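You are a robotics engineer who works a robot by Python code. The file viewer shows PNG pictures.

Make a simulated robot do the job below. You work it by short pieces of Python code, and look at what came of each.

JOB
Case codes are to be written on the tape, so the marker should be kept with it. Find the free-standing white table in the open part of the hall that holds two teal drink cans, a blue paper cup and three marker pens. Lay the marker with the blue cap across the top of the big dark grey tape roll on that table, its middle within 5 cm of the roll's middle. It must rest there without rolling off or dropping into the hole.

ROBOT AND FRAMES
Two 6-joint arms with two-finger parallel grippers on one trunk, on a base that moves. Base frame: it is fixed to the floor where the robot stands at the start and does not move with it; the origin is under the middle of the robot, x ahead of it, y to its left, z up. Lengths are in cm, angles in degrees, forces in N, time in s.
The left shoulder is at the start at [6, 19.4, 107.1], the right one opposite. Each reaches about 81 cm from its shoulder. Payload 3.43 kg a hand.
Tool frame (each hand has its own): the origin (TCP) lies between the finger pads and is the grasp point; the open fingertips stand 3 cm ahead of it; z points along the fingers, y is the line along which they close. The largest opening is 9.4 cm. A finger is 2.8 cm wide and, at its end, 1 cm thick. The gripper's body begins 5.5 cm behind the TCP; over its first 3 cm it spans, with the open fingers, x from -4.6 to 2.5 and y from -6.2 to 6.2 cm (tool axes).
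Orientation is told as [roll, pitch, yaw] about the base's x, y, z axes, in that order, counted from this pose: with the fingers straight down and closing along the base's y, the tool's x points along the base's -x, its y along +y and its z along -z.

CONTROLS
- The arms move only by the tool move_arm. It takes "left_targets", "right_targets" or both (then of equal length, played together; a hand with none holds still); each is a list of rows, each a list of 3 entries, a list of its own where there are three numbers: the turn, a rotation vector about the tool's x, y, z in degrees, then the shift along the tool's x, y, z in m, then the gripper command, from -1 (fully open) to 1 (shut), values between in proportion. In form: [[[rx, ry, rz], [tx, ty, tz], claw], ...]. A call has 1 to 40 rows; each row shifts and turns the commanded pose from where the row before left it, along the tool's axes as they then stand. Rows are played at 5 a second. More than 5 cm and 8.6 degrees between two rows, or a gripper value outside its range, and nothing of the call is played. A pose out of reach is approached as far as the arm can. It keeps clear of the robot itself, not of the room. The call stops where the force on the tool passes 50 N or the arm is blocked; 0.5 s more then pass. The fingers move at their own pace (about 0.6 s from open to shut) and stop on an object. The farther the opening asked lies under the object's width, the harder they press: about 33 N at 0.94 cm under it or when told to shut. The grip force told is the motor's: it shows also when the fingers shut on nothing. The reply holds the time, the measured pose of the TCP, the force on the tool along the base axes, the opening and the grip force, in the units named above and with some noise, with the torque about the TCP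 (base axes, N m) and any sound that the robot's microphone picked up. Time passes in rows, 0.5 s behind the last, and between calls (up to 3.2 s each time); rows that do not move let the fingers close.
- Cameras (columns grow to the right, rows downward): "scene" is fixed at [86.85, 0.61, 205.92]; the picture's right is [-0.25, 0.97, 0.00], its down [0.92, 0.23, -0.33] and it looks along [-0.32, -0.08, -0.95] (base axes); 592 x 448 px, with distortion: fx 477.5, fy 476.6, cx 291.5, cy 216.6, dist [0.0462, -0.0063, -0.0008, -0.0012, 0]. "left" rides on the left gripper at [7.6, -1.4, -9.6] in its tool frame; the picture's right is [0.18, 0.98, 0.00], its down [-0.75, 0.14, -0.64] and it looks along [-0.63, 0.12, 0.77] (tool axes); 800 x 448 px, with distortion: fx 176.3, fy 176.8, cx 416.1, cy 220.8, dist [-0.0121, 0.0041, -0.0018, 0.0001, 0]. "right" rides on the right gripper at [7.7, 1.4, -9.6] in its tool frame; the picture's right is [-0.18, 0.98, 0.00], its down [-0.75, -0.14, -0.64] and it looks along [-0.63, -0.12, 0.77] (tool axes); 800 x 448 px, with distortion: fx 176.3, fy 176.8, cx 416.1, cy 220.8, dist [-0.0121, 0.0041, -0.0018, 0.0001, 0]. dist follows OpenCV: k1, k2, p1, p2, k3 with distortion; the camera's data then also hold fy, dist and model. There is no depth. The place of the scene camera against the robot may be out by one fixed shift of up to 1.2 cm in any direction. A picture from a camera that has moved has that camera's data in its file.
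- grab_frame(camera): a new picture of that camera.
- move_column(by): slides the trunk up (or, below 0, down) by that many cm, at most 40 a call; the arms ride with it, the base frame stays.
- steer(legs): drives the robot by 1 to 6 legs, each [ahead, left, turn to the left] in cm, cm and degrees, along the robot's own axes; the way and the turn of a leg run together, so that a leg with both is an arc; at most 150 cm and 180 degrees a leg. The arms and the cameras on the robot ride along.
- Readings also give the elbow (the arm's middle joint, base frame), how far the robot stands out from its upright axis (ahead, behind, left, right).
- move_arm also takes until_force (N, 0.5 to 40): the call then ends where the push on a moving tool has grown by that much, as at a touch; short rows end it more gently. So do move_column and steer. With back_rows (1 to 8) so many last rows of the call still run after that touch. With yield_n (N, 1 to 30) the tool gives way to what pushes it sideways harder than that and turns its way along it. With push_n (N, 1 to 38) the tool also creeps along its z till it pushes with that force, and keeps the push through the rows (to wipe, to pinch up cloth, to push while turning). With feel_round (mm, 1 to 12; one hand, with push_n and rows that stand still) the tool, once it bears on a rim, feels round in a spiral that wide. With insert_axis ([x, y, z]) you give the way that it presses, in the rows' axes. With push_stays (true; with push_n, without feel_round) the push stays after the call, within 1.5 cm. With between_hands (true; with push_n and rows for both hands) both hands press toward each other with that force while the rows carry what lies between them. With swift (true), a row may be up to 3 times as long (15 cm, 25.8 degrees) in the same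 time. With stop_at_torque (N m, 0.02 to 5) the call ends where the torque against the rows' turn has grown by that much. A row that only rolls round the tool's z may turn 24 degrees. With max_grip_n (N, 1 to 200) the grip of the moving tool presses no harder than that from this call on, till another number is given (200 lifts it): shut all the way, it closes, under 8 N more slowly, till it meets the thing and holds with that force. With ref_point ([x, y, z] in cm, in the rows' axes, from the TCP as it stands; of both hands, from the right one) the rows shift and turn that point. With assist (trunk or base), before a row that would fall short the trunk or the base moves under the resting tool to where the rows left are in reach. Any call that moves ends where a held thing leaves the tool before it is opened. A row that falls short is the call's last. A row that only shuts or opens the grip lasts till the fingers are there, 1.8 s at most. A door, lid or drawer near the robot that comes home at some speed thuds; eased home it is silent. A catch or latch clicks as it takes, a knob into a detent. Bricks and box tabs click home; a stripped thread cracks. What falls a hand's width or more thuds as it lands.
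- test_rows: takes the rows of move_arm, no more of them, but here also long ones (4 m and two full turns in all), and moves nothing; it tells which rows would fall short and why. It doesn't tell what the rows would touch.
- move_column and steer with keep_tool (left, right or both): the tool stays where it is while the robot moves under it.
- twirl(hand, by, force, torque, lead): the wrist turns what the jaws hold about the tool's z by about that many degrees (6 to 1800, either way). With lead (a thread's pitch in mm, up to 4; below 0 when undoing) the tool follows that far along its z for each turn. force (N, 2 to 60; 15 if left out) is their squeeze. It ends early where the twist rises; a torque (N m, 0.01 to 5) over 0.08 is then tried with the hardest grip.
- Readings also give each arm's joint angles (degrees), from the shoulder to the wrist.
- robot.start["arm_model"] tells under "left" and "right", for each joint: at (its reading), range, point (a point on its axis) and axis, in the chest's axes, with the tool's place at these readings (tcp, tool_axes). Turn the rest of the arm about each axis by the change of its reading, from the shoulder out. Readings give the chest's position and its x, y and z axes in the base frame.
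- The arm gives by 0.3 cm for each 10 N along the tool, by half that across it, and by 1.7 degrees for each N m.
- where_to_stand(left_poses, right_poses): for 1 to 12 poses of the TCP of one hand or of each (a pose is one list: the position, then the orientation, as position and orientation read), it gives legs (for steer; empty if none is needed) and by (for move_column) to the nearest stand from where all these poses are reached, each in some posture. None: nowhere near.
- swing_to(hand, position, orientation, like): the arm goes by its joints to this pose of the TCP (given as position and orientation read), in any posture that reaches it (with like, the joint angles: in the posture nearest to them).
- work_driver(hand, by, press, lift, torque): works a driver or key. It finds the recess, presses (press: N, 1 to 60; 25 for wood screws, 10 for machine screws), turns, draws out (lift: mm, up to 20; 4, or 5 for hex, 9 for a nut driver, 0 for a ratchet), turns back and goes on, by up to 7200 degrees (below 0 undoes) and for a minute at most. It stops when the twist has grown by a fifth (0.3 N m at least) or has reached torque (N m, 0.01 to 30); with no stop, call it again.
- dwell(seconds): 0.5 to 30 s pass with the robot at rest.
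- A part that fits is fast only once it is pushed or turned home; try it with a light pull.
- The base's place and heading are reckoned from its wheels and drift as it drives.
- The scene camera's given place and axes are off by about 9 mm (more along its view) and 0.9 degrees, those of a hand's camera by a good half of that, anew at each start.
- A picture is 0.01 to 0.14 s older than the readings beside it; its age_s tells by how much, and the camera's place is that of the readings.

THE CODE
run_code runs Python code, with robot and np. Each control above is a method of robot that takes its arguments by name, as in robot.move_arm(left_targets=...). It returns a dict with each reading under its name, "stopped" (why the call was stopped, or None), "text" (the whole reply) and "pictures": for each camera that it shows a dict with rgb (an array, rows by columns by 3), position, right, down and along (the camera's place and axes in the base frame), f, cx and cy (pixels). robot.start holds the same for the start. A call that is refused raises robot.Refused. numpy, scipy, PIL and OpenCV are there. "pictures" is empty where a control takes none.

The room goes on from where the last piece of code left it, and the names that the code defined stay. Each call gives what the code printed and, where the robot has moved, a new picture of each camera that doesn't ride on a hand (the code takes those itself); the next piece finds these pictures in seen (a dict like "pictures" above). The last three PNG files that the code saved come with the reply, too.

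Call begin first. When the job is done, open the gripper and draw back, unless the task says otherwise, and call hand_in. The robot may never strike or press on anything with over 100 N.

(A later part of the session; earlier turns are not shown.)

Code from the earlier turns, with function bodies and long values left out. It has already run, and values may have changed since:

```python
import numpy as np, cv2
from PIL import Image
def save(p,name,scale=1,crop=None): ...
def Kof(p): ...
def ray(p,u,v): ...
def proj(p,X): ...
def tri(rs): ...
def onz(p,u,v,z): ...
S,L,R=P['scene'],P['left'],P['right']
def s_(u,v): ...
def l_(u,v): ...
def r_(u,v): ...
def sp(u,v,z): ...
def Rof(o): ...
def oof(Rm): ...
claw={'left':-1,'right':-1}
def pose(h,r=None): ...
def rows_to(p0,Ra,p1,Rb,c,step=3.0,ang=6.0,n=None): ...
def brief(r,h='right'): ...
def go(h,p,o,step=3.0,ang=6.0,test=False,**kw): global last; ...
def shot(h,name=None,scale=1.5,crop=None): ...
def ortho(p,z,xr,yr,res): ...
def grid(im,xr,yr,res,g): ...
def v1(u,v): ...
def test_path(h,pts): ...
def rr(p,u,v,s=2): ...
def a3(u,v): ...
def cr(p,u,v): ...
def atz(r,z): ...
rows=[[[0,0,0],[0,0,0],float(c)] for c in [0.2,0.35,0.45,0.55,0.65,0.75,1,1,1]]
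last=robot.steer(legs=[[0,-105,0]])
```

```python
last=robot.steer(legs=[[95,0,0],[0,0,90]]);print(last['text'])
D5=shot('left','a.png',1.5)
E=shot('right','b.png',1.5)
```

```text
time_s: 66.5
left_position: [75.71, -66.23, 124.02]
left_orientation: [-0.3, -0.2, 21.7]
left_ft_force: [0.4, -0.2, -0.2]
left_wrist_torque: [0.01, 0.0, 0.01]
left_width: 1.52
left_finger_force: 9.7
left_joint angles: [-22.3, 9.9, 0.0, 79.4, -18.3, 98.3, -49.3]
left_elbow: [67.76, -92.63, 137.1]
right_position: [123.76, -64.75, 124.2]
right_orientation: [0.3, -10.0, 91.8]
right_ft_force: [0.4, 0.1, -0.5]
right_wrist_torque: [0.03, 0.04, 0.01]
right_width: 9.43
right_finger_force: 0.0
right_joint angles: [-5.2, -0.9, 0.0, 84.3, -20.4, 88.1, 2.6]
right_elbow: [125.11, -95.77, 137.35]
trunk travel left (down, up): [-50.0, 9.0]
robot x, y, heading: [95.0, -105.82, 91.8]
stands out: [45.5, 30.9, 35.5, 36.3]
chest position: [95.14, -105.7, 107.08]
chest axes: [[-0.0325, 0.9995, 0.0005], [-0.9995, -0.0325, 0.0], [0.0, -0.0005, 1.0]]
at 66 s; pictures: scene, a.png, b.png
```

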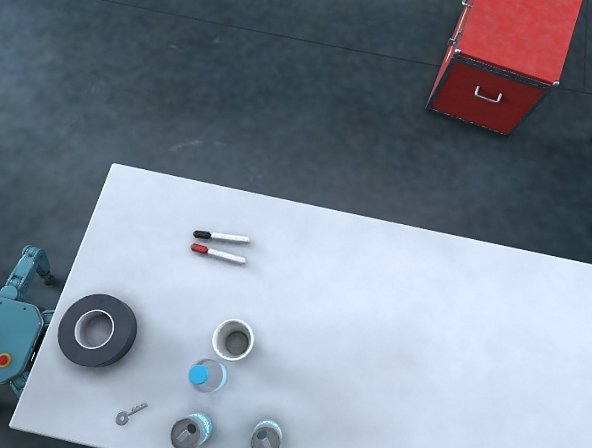

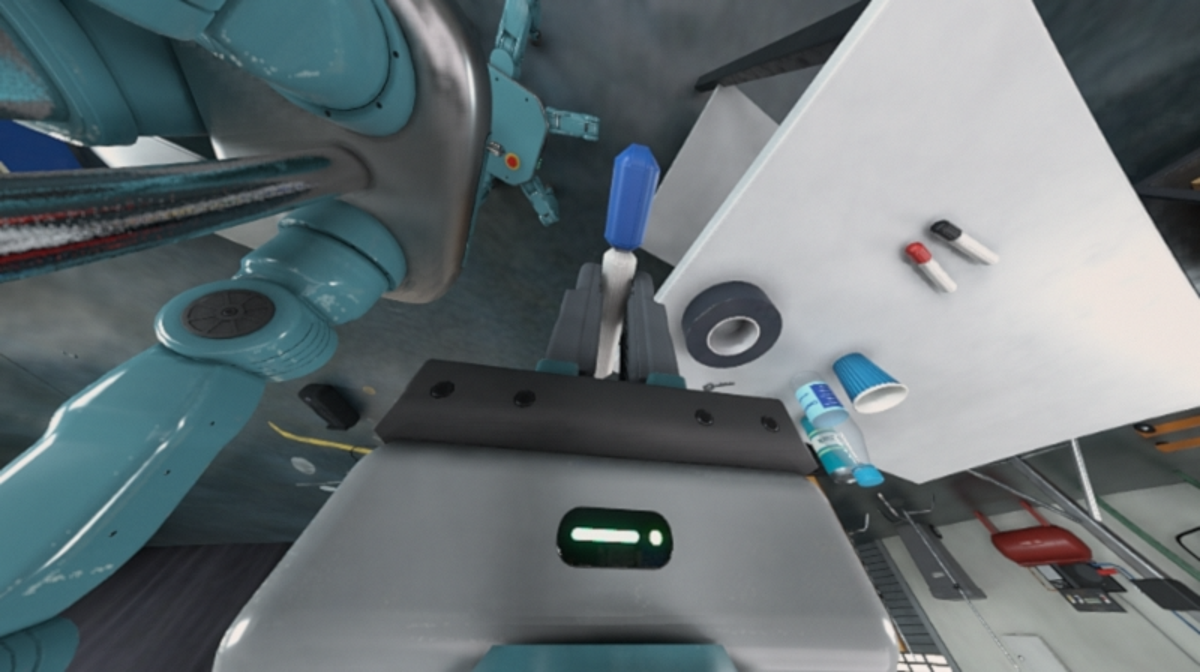

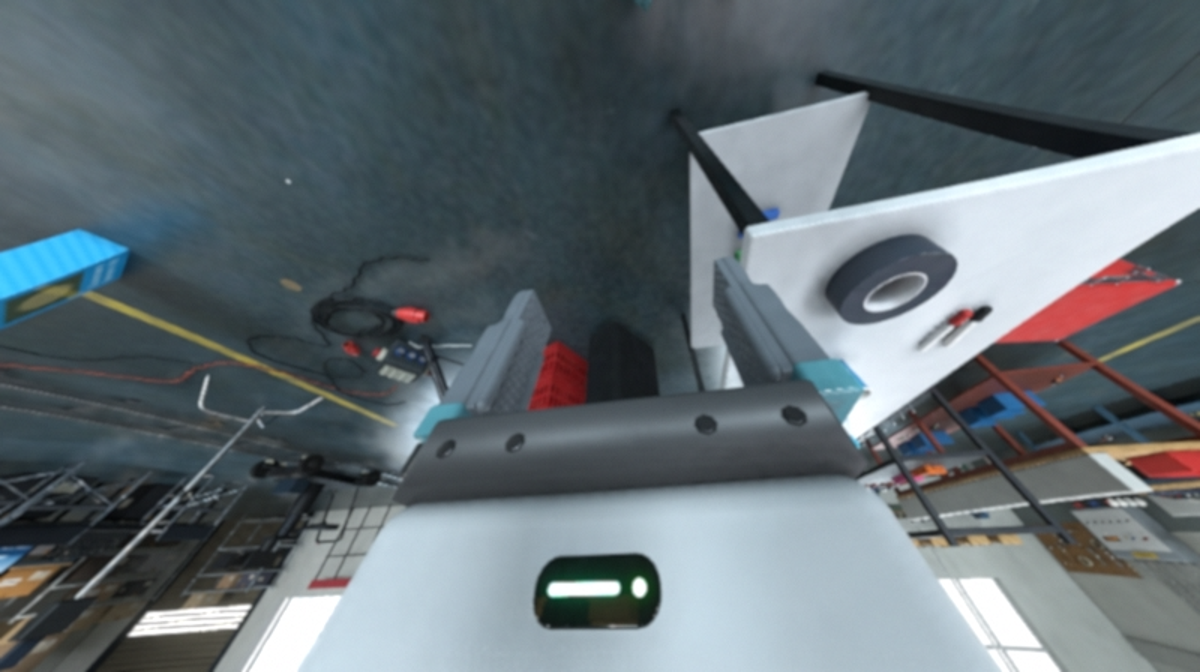

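```python
print('roll',tri([rr(D5,733,336,1.5),rr(E,895,292,1.5)]))
print('corner',tri([rr(D5,655,300,1.5),rr(E,744,235,1.5)]))
for uv in [(655,300),(770,152),(880,3)]: print(atz(rr(D5,*uv,1.5),96.9))
for uv in [(744,235),(1000,182),(1195,142)]: print(atz(rr(E,*uv,1.5),96.9))
print('legs',atz(rr(E,676,113,1.5),0),atz(rr(E,820,78,1.5),0))
```

```text
roll (array([ 83.25, -40.79, 102.13]), [0.53, 0.53])
corner (array([ 97.81, -40.94,  76.48]), [2.84, 2.84])
[ 86.76 -53.42  96.9 ]
[ 63.36 -54.28  96.9 ]
[ 51.11 -55.16  96.9 ]
[106.79 -50.97  96.9 ]
[ 74.39 -53.    96.9 ]
[ 55.87 -53.63  96.9 ]
legs [101.15 -46.78   0.  ] [ 47.74 -48.83   0.  ]
at 66 s; pictures: none, as the robot has not moved
```

```python
last=robot.steer(legs=[[11,0,0]]);brief(last,'left');print(last['robot x, y, heading'],last['stands out'])
for yaw in (0,20,45,90):
    print(yaw,test_path('left',[([83,-42,114],[0,0,yaw]),([83.3,-40.8,104.5],[0,0,yaw])]))
F1=shot('left','a.png',2)
```

```text
t 69.2 stopped None pos [75.19, -55.21, 123.92] ori [-0.3, -0.2, 22.0] F [0.5, -0.1, -0.4] w 1.52 gf 9.9 J [-22.3, 9.8, 0.0, 79.5, -18.4, 98.2, -49.2] elb [67.37, -81.48, 137.27]
[94.46, -94.85, 92.2] [45.6, 30.8, 35.6, 36.2]
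0 every row is in reach
20 every row is in reach
45 every row is in reach
90 every row is in reach
at 69 s; pictures: scene, a.png
```

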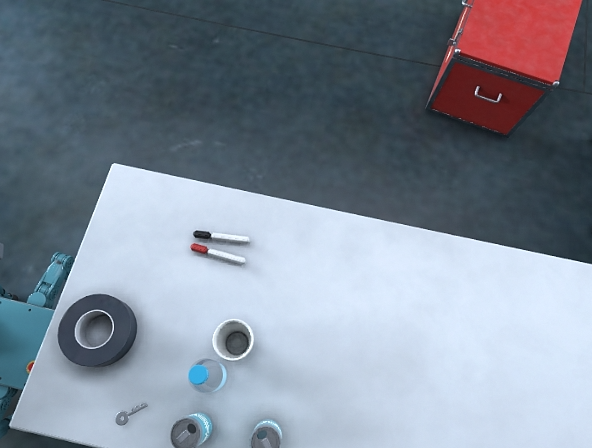

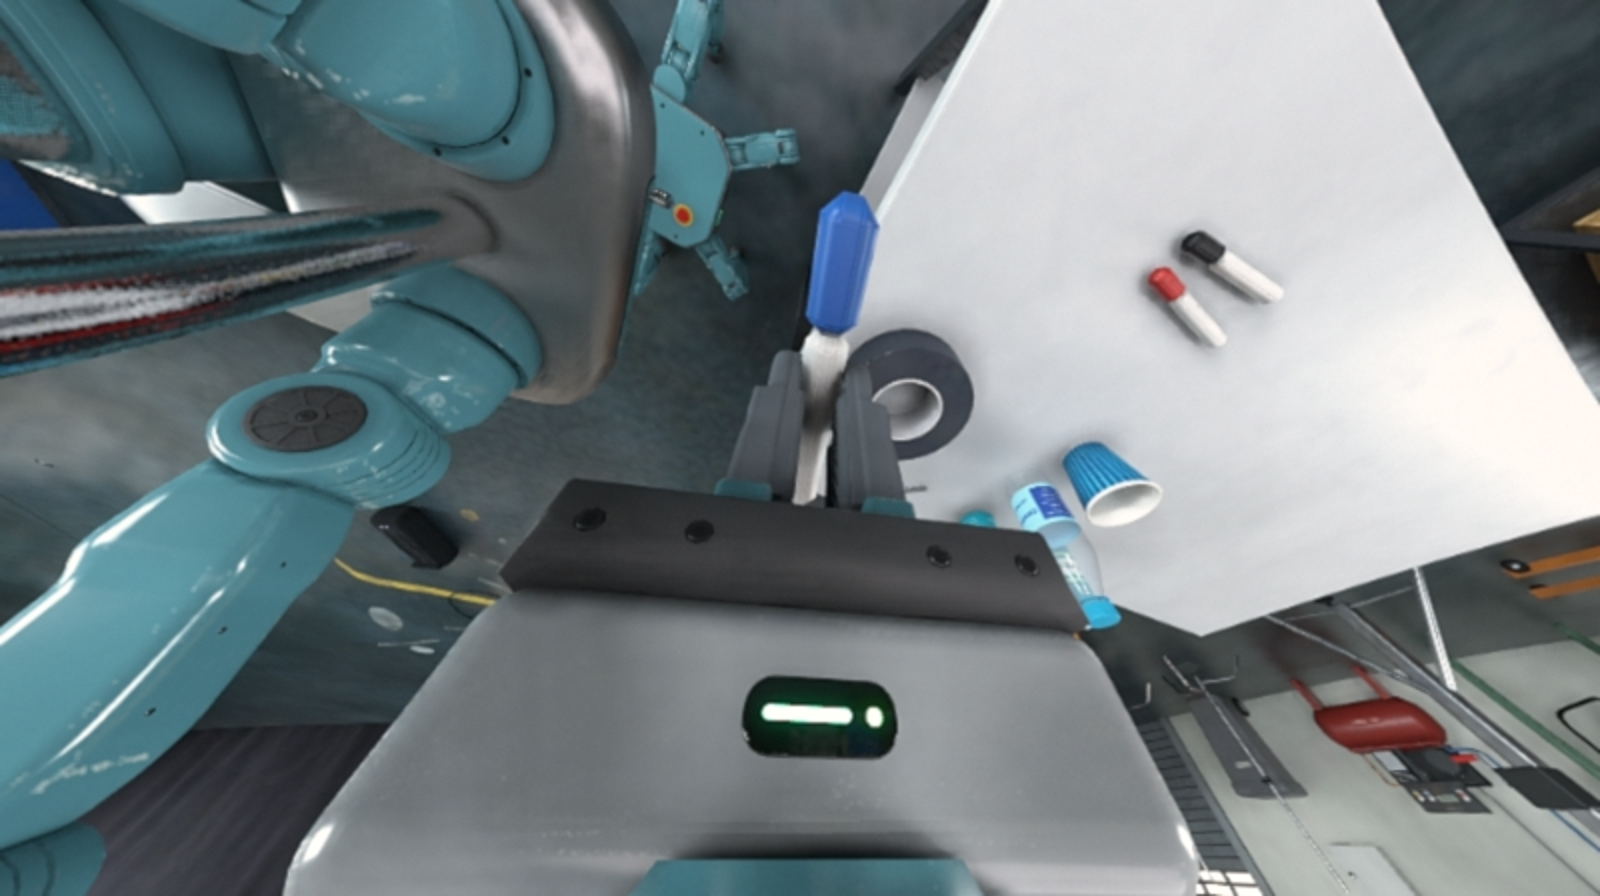

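```python
go('left',[75,-44,113],[0,0,90],step=2,ang=5)
G1=shot('left','a.png',2)
go('left',[92,-44,113],[0,0,90],step=2,ang=5)
G2=shot('left','b.png',2)
```

```text
t 72.3 stopped None pos [75.01, -44.14, 113.09] ori [0.0, 0.0, 90.1] F [0.1, -0.2, -0.1] w 1.52 gf 9.8 J [-13.2, 28.3, 0.0, 72.9, -19.5, 83.8, 14.2] elb [69.16, -72.19, 133.23]
t 74.6 stopped None pos [92.17, -44.17, 112.94] ori [0.0, 0.0, 90.0] F [0.6, -0.4, -0.4] w 1.52 gf 10.0 J [-30.7, 41.8, 0.0, 61.6, -17.1, 87.2, 31.1] elb [78.54, -69.05, 131.17]
at 75 s; pictures: scene, a.png, b.png
```

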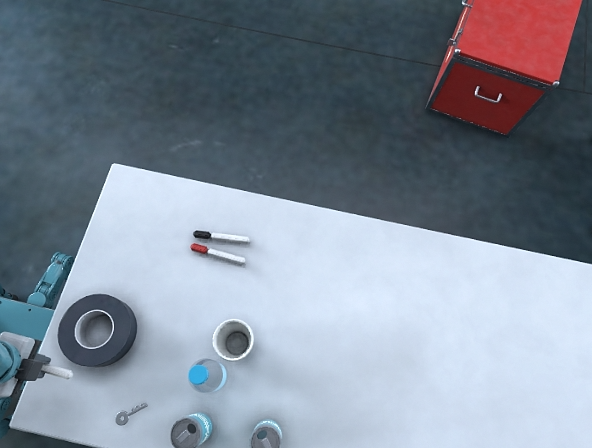

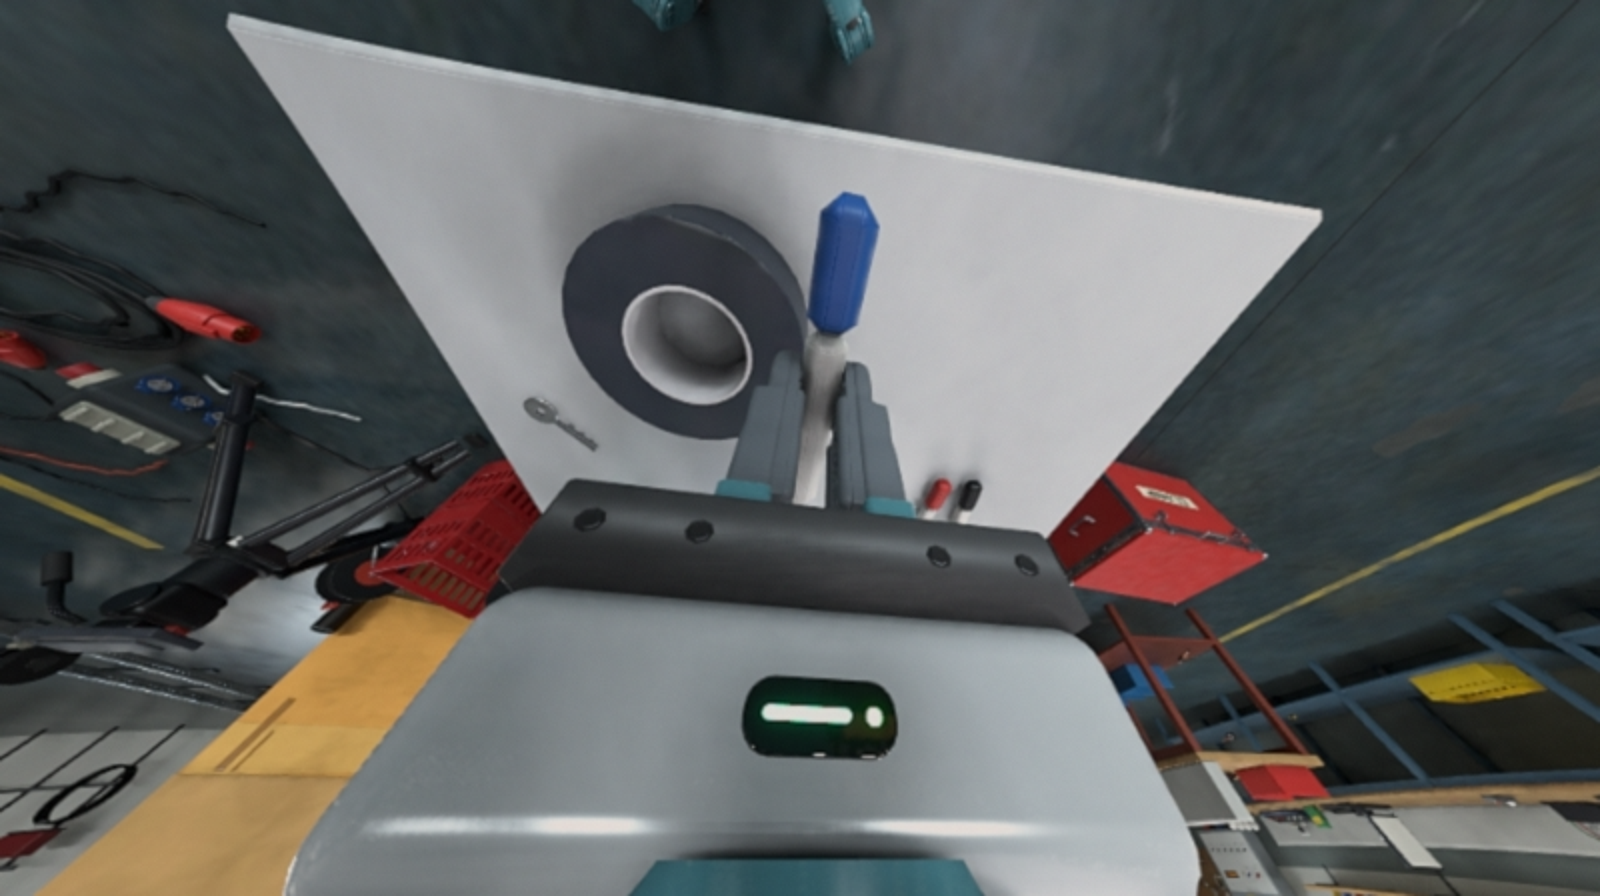

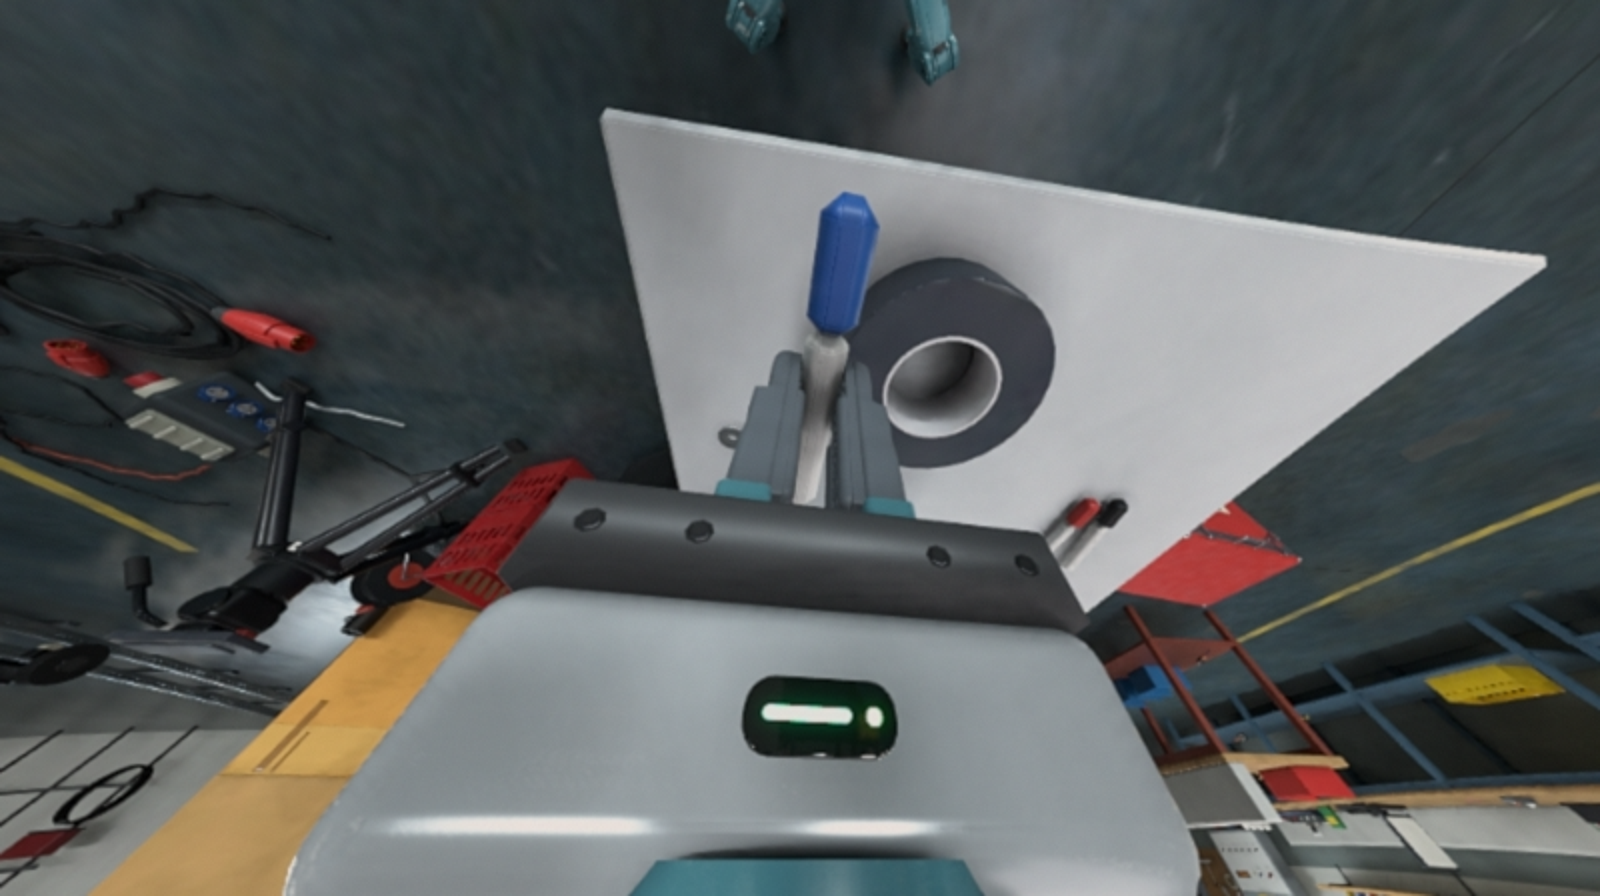

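```python
from scipy.optimize import least_squares
def core_edge(p,u0,v0):
    g=p['rgb'].astype(np.float32).mean(2);pts=[]
    for a in np.radians(np.arange(0,360,8)):
        r=np.arange(15,48,0.1);u=u0+r*np.cos(a);v=v0+r*np.sin(a)
        s=cv2.remap(g,u[None].astype(np.float32),v[None].astype(np.float32),cv2.INTER_CUBIC)[0]
        d=s[10:]-s[:-10];k=np.argmin(d)
        if d[k]<-15: pts.append((u[k+5],v[k+5]))
    return np.array(pts)
e1=core_edge(G1,343,172);e2=core_edge(G2,471,193)
def res(x):
    out=[]
    for p,e in((G1,e1),(G2,e2)):
        for u,v in e: out.append(np.linalg.norm(onz(p,u,v,x[2])[:2]-x[:2])-x[3])
    return out
f=least_squares(res,[83,-41,102,4],loss='soft_l1',f_scale=0.05);print(f.x,np.median(np.abs(f.fun)),len(e1),len(e2));RC=f.x
print('outer',[round(np.linalg.norm(atz(rr(G1,*uv),RC[2])[:2]-RC[:2]),2) for uv in [(563,300),(700,438),(600,392)]])
print('corners',tri([rr(G1,228,28),rr(G2,601,122)]),tri([rr(G1,1321,220),rr(G2,1545,266)]))
p0,Ra=pose('left')
for uv in [(534,292),(494,500)]:
    o,d=cr(G2,*uv);o=Ra.T@(o-p0);d=Ra.T@d;print('marker pt',o+d*(2.4-o[2])/d[2])
im=[]
for p in (G1,G2):
    a=cv2.resize(p['rgb'],None,fx=3,fy=3,interpolation=cv2.INTER_CUBIC)
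    th=np.radians(np.arange(0,360,10))
    for u,v in proj(p,np.stack([RC[0]+RC[3]*np.cos(th),RC[1]+RC[3]*np.sin(th),th*0+RC[2]],1)): cv2.circle(a,(int(u*3+1),int(v*3+1)),2,(255,0,0),-1)
    im.append(a[250:800,800:1650])
Image.fromarray(np.vstack(im)).save('a.png')
```

```text
[ 83.63 -40.26 101.67   4.01] 0.10005183030660647 45 45
outer [np.float64(7.19), np.float64(7.32), np.float64(7.66)]
corners (array([106.18, -50.29,  96.29]), [0.12, 0.12]) (array([ 45.55, -54.  ,  96.7 ]), [0.12, 0.12])
marker pt [ 6.69 -0.35  2.4 ]
marker pt [ 2.61 -0.36  2.4 ]
at 75 s; pictures: a.png
```

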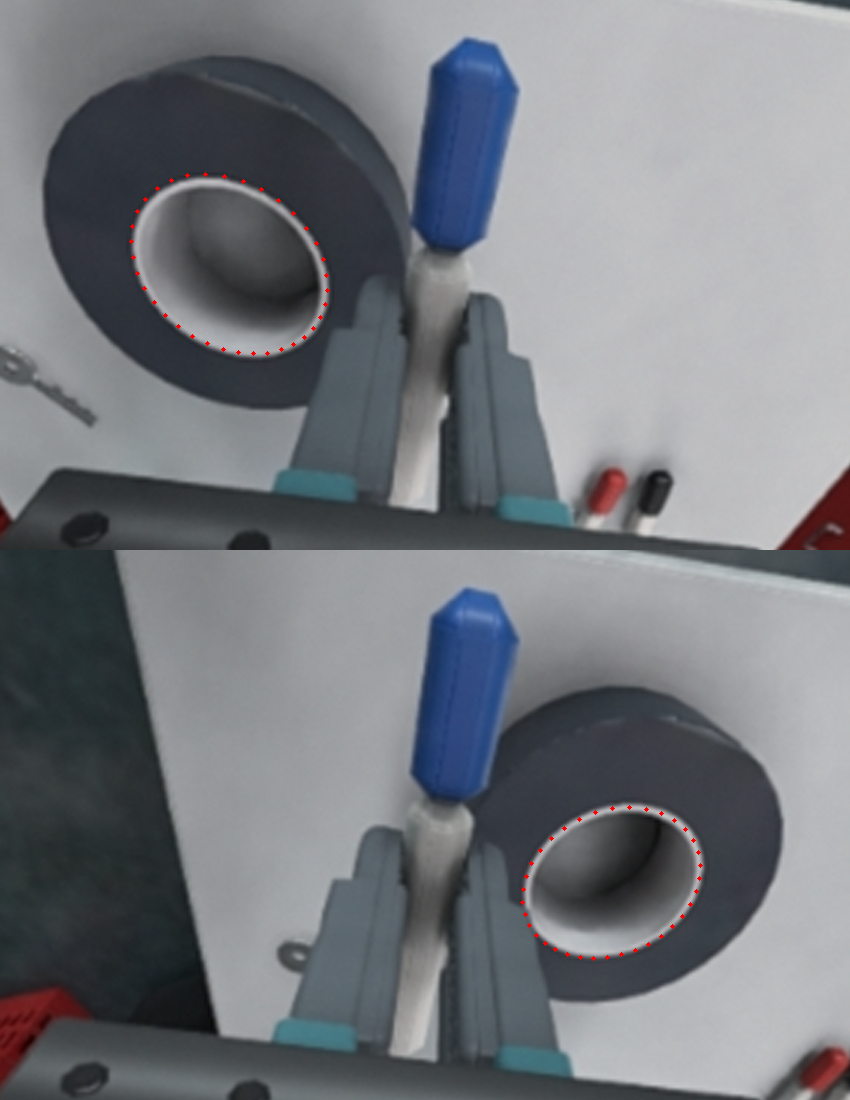

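```python
go('left',[83.2,-40.3,111],[0,0,90],step=1.5)
go('left',[83.2,-40.3,107],[0,0,90],step=1.0)
H1=shot('left','a.png',3,(250,0,600,300))
```

```text
t 76.5 stopped None pos [83.18, -40.28, 110.92] ori [-0.1, 0.0, 90.0] F [0.2, 0.2, 0.4] w 1.52 gf 9.5 J [-19.7, 41.4, 0.0, 59.8, -18.7, 85.9, 20.2] elb [74.5, -67.11, 130.08]
t 77.7 stopped None pos [83.02, -40.28, 107.04] ori [-0.1, 0.0, 90.1] F [-0.7, -0.6, -0.9] w 1.52 gf 9.4 J [-18.3, 41.5, 0.0, 67.3, -19.3, 78.4, 21.3] elb [73.8, -66.86, 129.75]
at 78 s; pictures: scene, a.png
```

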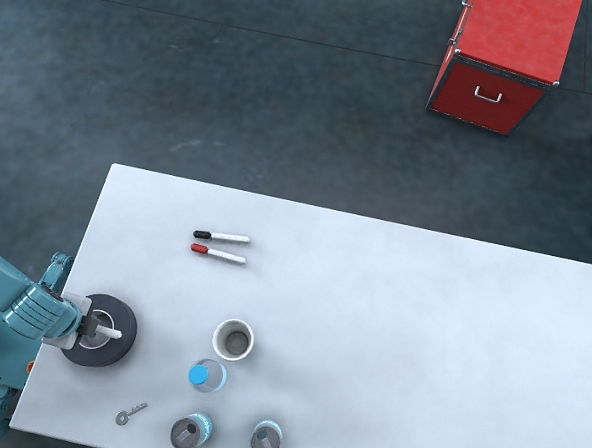

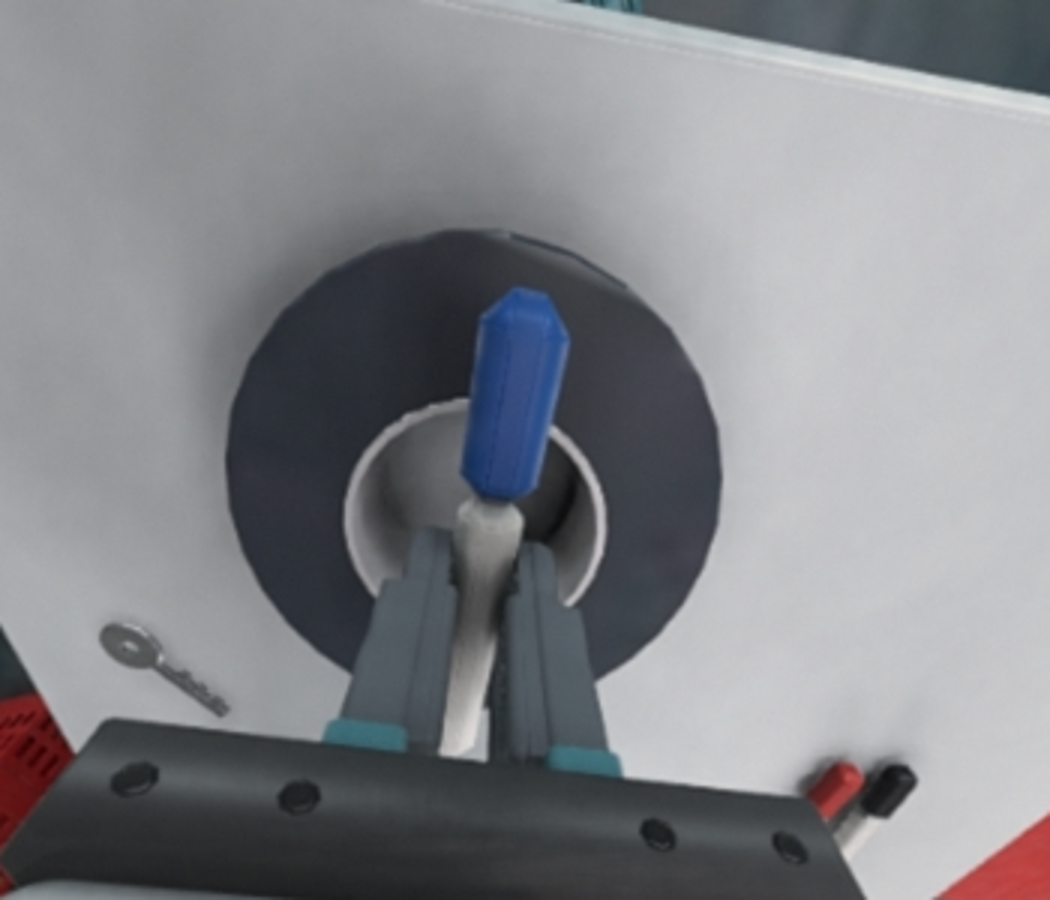

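```python
p0,Ra=pose('left')
def fitc(pts):
    pts=np.array(pts)[:,:2];f=least_squares(lambda x:np.linalg.norm(pts-x[:2],axis=1)-x[2],[*pts.mean(0),4]);return f.x
core=fitc([atz(cr(H1,*uv),101.8) for uv in [(345,520),(372,440),(440,402),(570,440),(607,525),(585,592),(368,590)]])
outer=fitc([atz(cr(H1,*uv),101.8) for uv in [(226,460),(280,312),(450,231),(680,357),(721,480),(650,640),(300,635)]])
mk=[atz(cr(H1,*uv),p0[2]-2.3) for uv in [(534,292),(494,500)]]
d=(mk[1]-mk[0]);d/=np.linalg.norm(d);mm=mk[0]+d*6.66
print(core,outer,mk,mm)
dx=np.clip(core[:2]-mm[:2],-0.6,0.6);print(dx)
go('left',[p0[0]+dx[0],p0[1]+dx[1],106],[0,0,90],step=0.5)
last=robot.move_arm(left_targets=[[[0,0,0],[0,0,0.0008],1.0]]*20,until_force=2);brief(last,'left')
H2=shot('left','a.png',3,(250,0,600,300))
```

```text
[ 83.74 -40.44   3.98] [ 83.81 -40.51   7.22] [array([ 83.6 , -47.08, 104.74]), array([ 83.62, -43.03, 104.74])] [ 83.63 -40.42 104.74]
[ 0.11 -0.03]
t 78.7 stopped None pos [83.1, -40.05, 105.97] ori [0.4, 0.0, 90.0] F [0.4, 0.7, -0.1] w 1.52 gf 9.8 J [-18.2, 42.1, 0.0, 68.4, -19.9, 77.1, 21.9] elb [73.95, -66.68, 129.97]
t 81.9 stopped stopped in row 13 (left hand): the force on the tool changed by as much as was asked; the commanded pose now lies on the row's line, as far along as the tool got pos [83.23, -40.17, 105.17] ori [0.4, -0.1, 89.9] F [0.5, 0.8, 0.8] w 1.52 gf 9.8 J [-17.9, 42.2, 0.0, 69.8, -20.0, 75.5, 22.2] elb [74.07, -66.66, 129.49]
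at 82 s; pictures: scene, a.png
```

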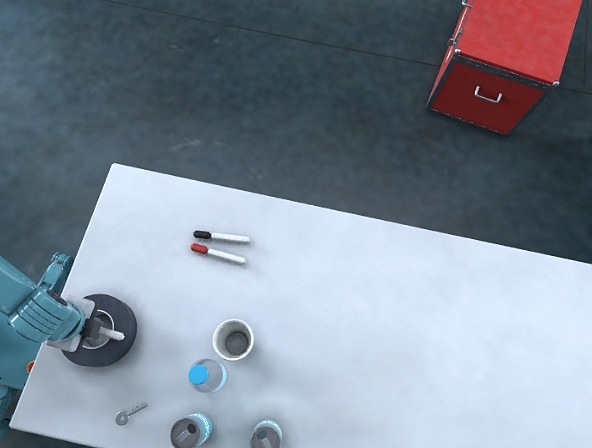

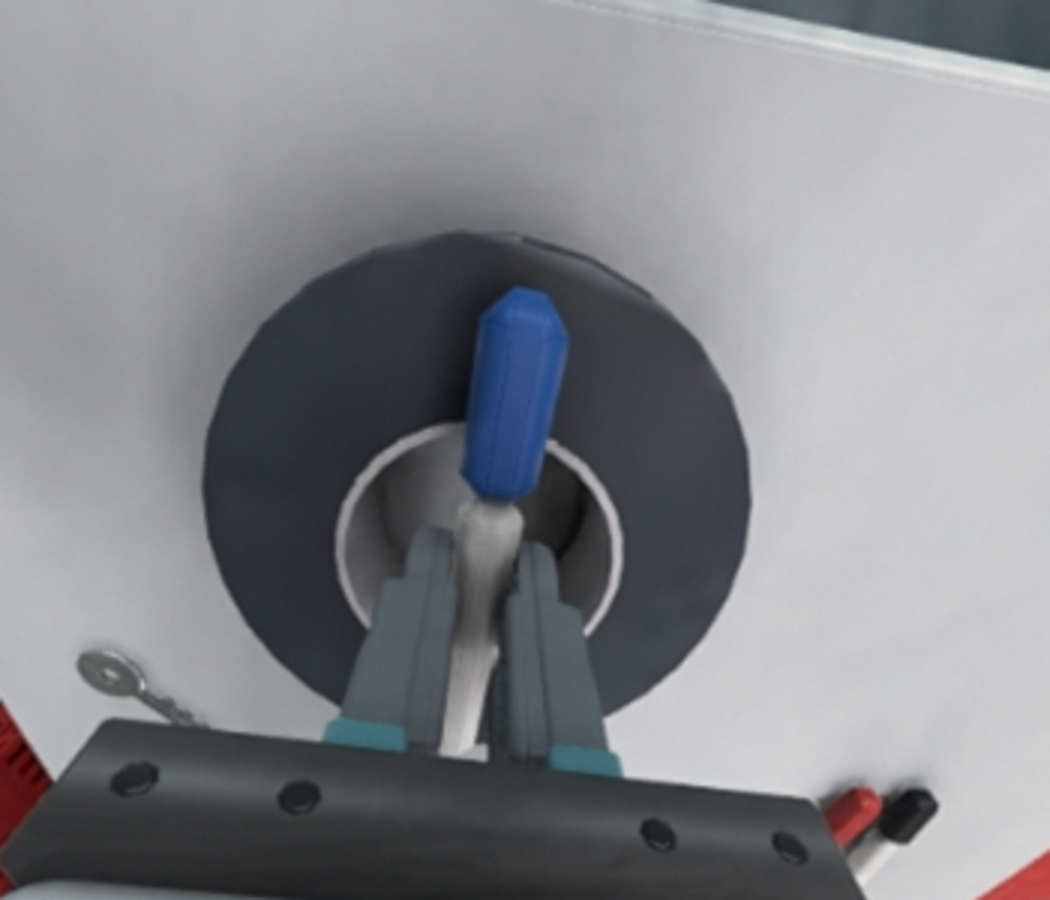

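```python
last=robot.dwell(seconds=1.5);brief(last,'left');print(last['left_mean force'],last['left_wrist_torque'])
```

```text
t 83.4 stopped None pos [83.23, -40.17, 105.18] ori [0.4, -0.1, 89.9] F [0.2, -0.3, 0.5] w 1.52 gf 9.9 J [-17.9, 42.3, 0.0, 69.7, -20.0, 75.5, 22.2] elb [74.07, -66.66, 129.49]
[-0.09, -0.16, 0.41] [0.01, 0.0, 0.02]
at 83 s; pictures: scene
```

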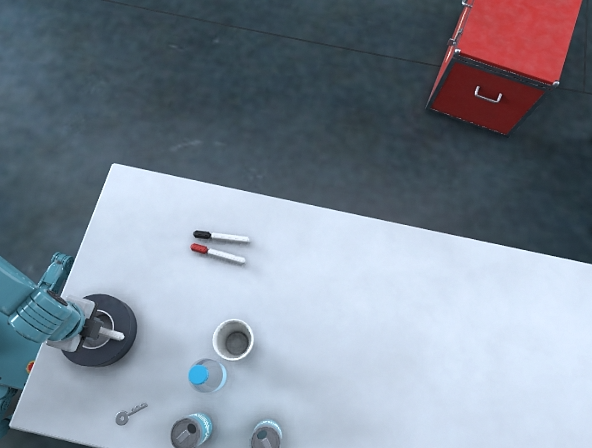

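```python
rows=[[[0,0,0],[0,0,0],float(c)] for c in [0.8,0.74,0.70,0.67,0.64,0.61,0.58,0.55,0.52,0.5,0.5,0.5]]
last=robot.move_arm(left_targets=rows);brief(last,'left');claw['left']=0.5
I1=shot('left','a.png',3,(250,0,600,300))
last=robot.dwell(seconds=2);brief(last,'left')
I2=shot('left','b.png',3,(250,0,600,300))
```

```text
t 87.4 stopped None pos [83.18, -40.19, 105.17] ori [0.2, 0.0, 90.0] F [-0.2, 0.1, 0.2] w 2.39 gf 0.0 J [-17.9, 42.2, 0.0, 69.9, -20.0, 75.4, 22.1] elb [73.86, -66.77, 129.55]
t 89.4 stopped None pos [83.18, -40.19, 105.18] ori [0.2, 0.0, 90.0] F [0.6, -0.2, 1.4] w 2.39 gf 0.1 J [-17.9, 42.2, 0.0, 69.9, -20.0, 75.4, 22.1] elb [73.86, -66.77, 129.55]
at 89 s; pictures: scene, a.png, b.png
```

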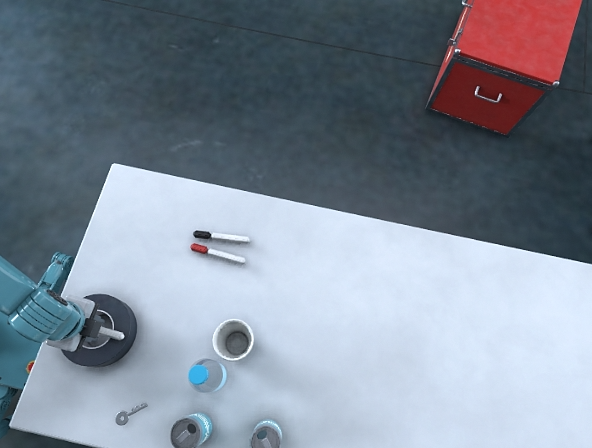

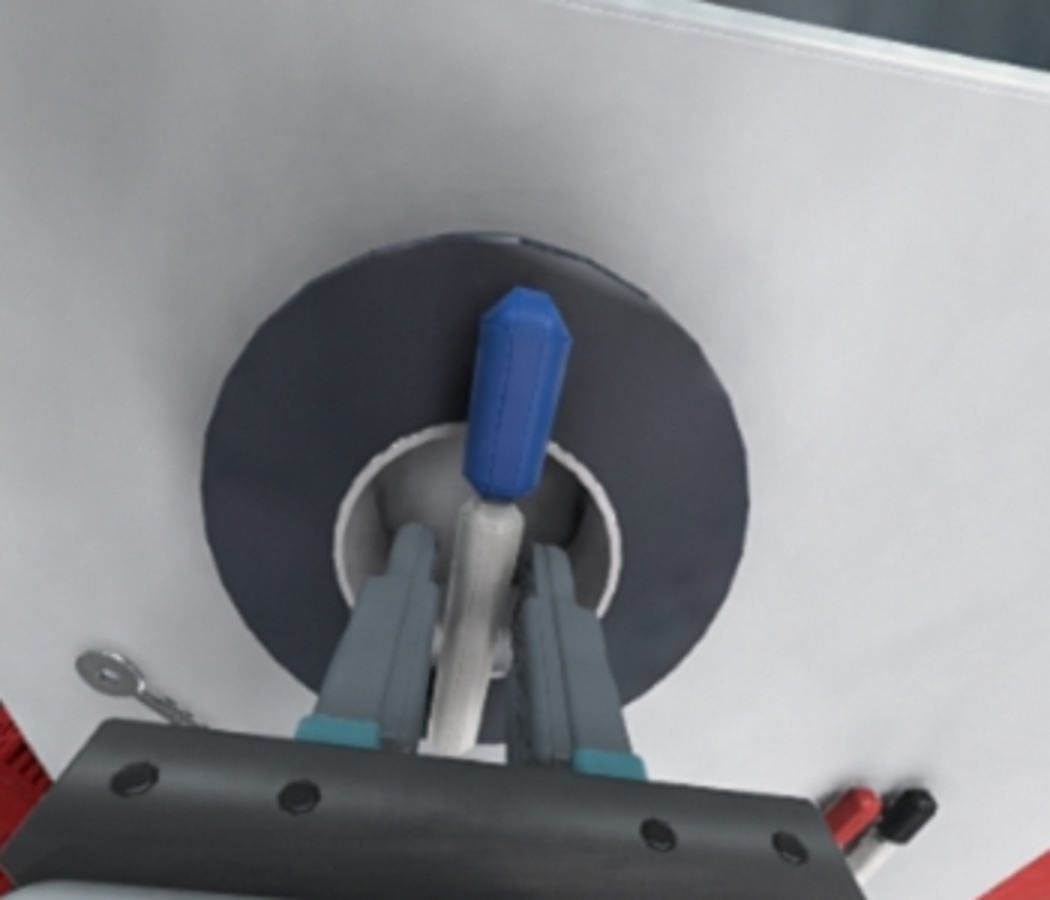

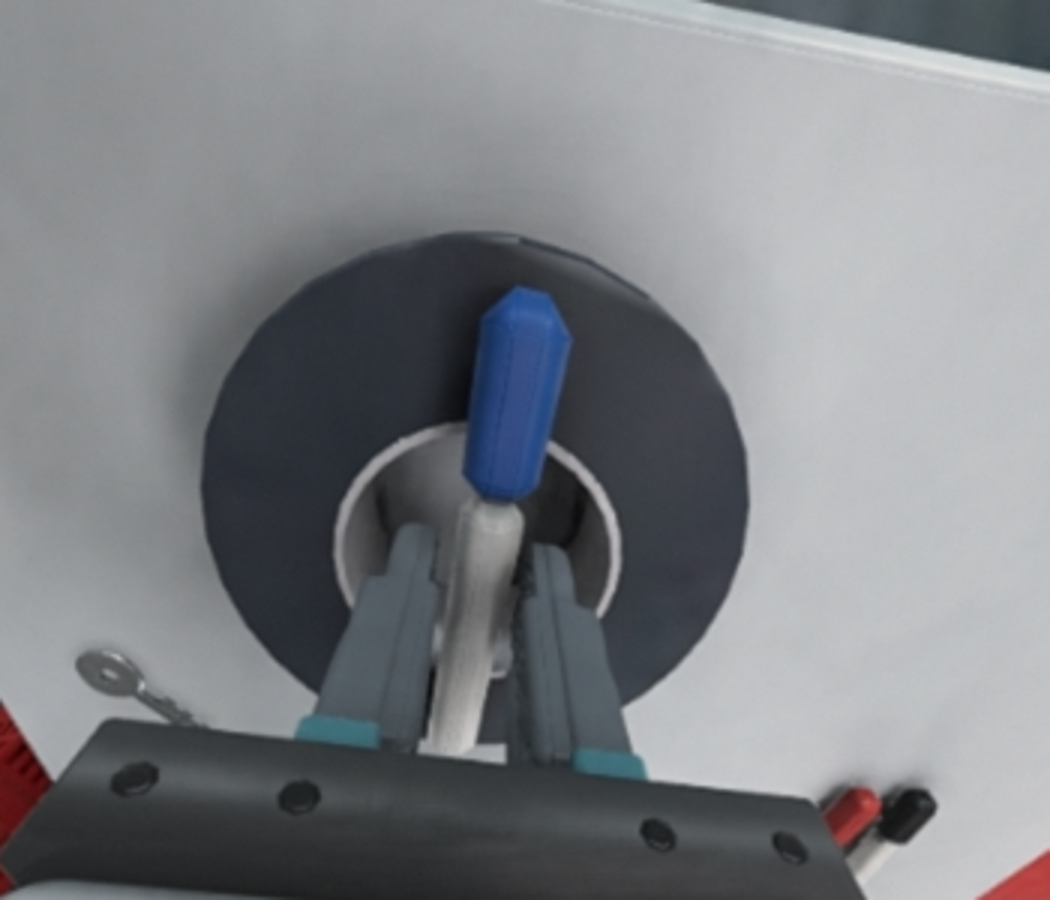

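```python
last=robot.move_arm(left_targets=[[[0,0,0],[0,0,0],float(c)] for c in [0.4,0.3,0.2,0.15]]);brief(last,'left');claw['left']=0.15
p0,Ra=pose('left')
go('left',[p0[0],p0[1],109],[0,0,90],step=0.5)
claw['left']=-1.0
go('left',[p0[0],p0[1]-2,116],[0,0,90],step=1.5)
J1=shot('left','a.png',3,(250,0,600,300))
```

```text
t 90.6 stopped None pos [83.18, -40.19, 105.18] ori [0.2, 0.0, 90.0] F [0.9, -0.5, 0.7] w 3.77 gf 0.1 J [-17.9, 42.2, 0.0, 69.9, -20.0, 75.4, 22.1] elb [73.86, -66.77, 129.55]
t 92.6 stopped None pos [83.42, -40.21, 109.01] ori [0.2, 0.0, 90.0] F [0.3, -0.1, -0.2] w 4.0 gf 0.0 J [-19.4, 41.6, 0.0, 63.6, -19.4, 82.3, 21.1] elb [74.51, -66.77, 129.83]
t 94.0 stopped None pos [83.05, -42.25, 116.08] ori [0.1, -0.1, 89.9] F [-0.2, -0.7, 0.3] w 9.37 gf 0.2 J [-22.3, 38.0, 0.0, 56.2, -18.6, 93.4, 20.3] elb [74.28, -68.59, 131.56]
at 94 s; pictures: scene, a.png
```

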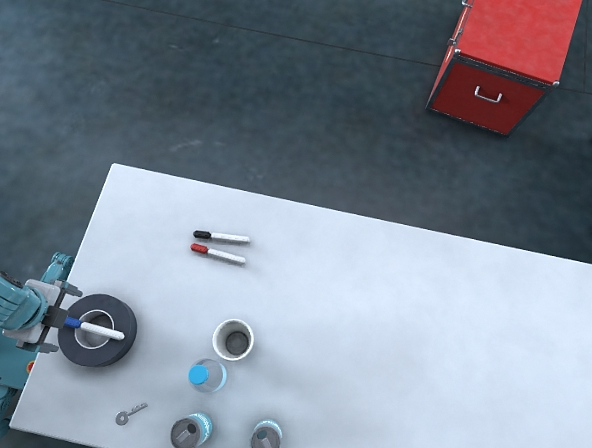

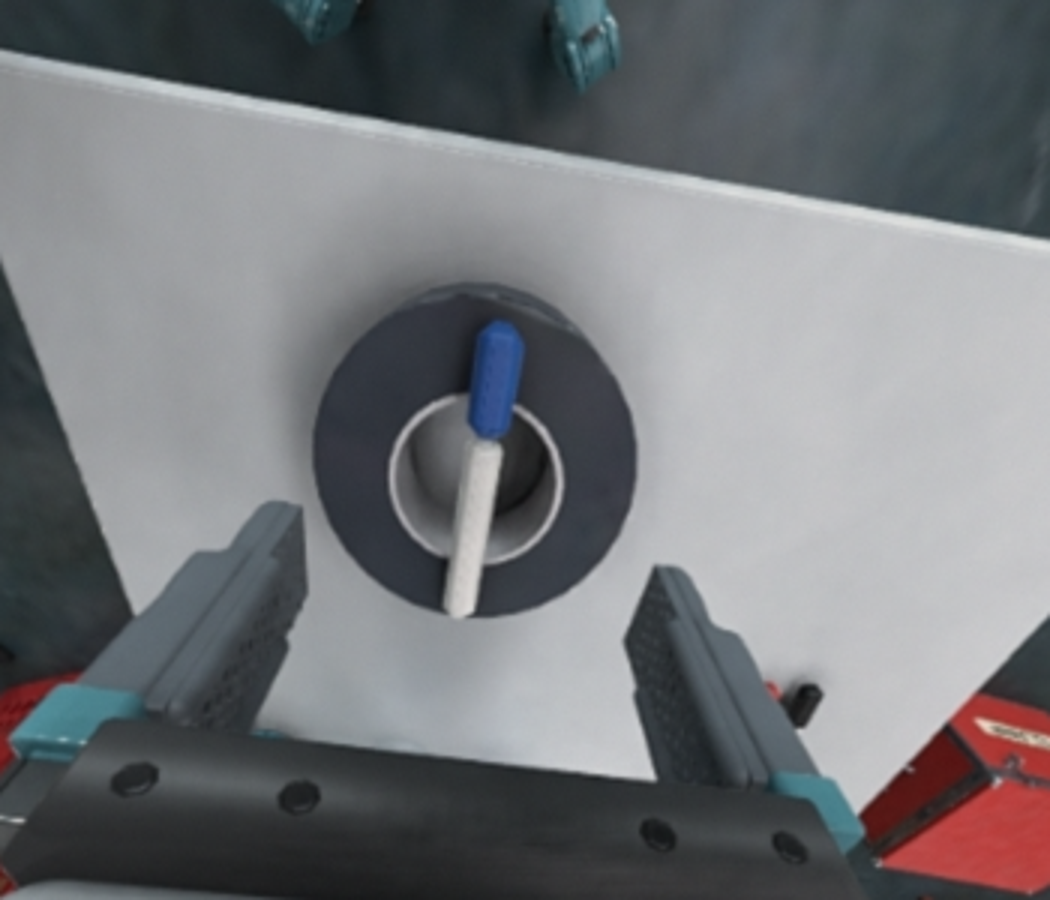

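```python
mk=[atz(cr(J1,*uv),102.7) for uv in [(501,322),(458,616)]];mm=(mk[0]+mk[1])/2
core=fitc([atz(cr(J1,*uv),101.9) for uv in [(388,475),(410,418),(455,394),(540,421),(565,480),(535,550),(410,535)]])
print('marker mid',mm,'roll',core,'offset',np.linalg.norm(mm[:2]-core[:2]))
go('left',[78,-58,125],[0,0,90],step=2)
S1=robot.grab_frame(camera='scene')['pictures']['scene']
last=robot.dwell(seconds=10);brief(last,'left')
S2=robot.grab_frame(camera='scene')['pictures']['scene']
K=shot('left','b.png',3,(250,50,600,300))
Image.fromarray(np.vstack([cv2.resize(s['rgb'][215:448,0:400],None,fx=2,fy=2,interpolation=cv2.INTER_CUBIC) for s in (S,S1,S2)])).save('a.png')
```

```text
marker mid [ 83.83 -40.42 102.7 ] roll [ 83.78 -40.36   4.08] offset 0.07926427487359937
t 96.6 stopped None pos [77.92, -57.82, 124.82] ori [0.0, 0.2, 89.8] F [-0.5, 0.0, -0.5] w 9.37 gf 0.0 J [-28.1, 7.5, 0.0, 82.6, -17.7, 99.3, 24.6] elb [67.37, -82.84, 137.78]
t 106.6 stopped None pos [77.92, -57.82, 124.82] ori [0.0, 0.2, 89.8] F [-0.7, -0.1, 0.0] w 9.37 gf 0.1 J [-28.1, 7.6, 0.0, 82.5, -17.7, 99.3, 24.6] elb [67.57, -83.07, 137.44]
at 107 s; pictures: scene, b.png, a.png
```

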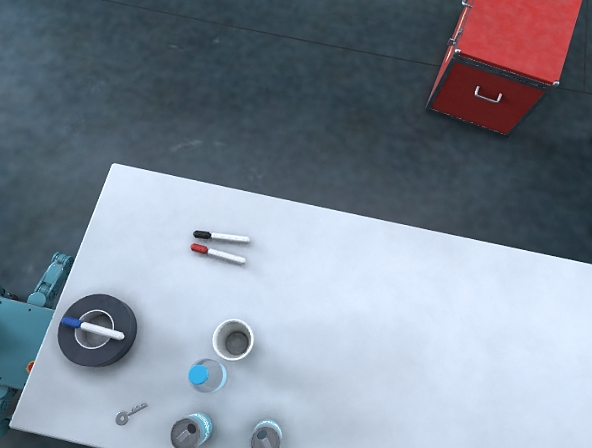

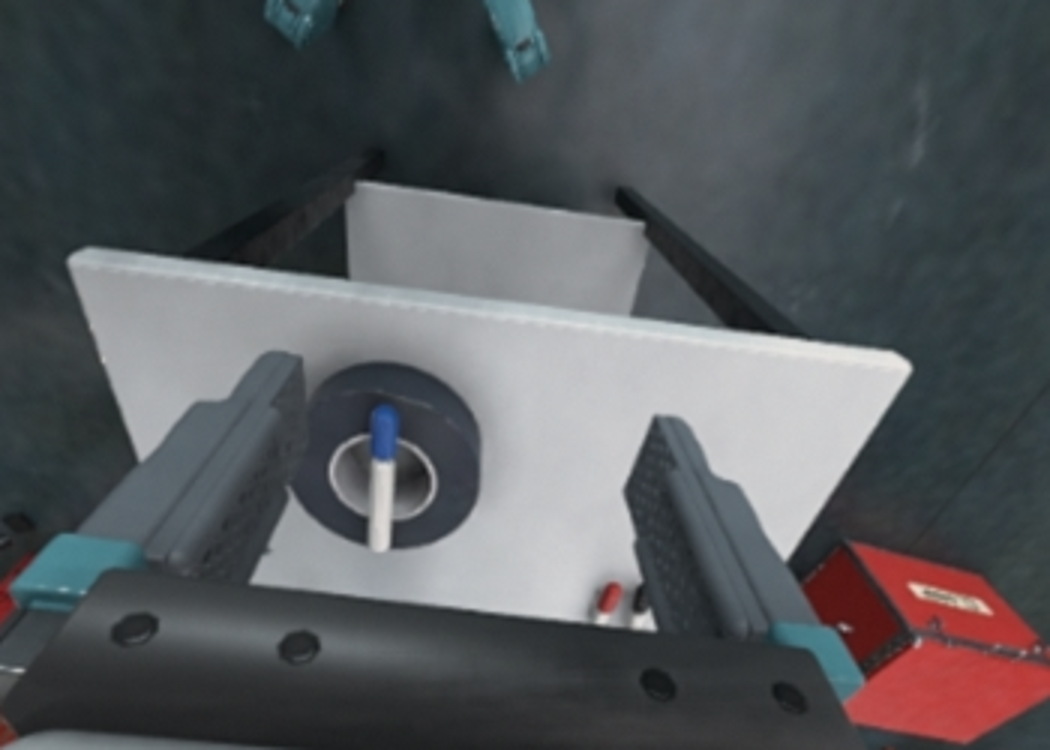

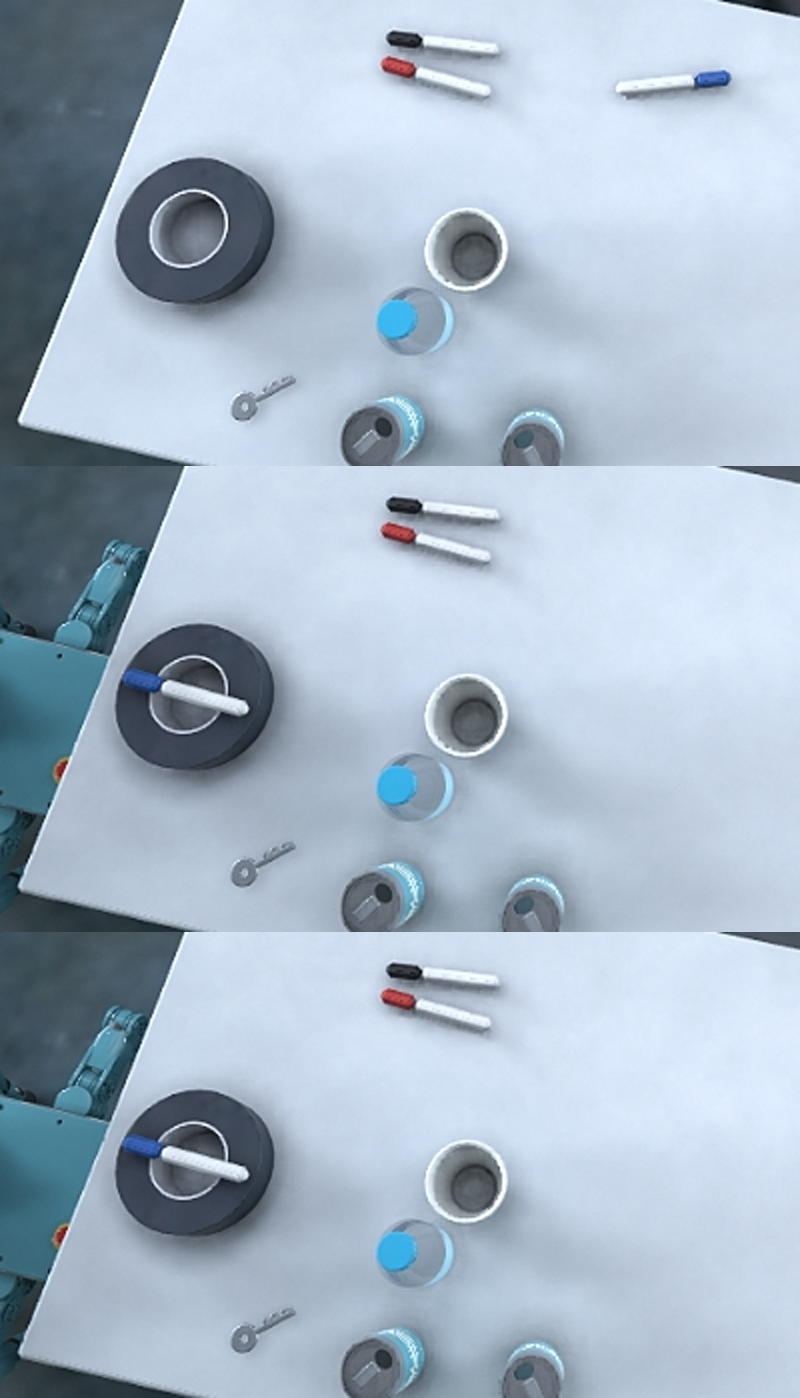

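Request:
hand_in()

```text
Handed in.
```

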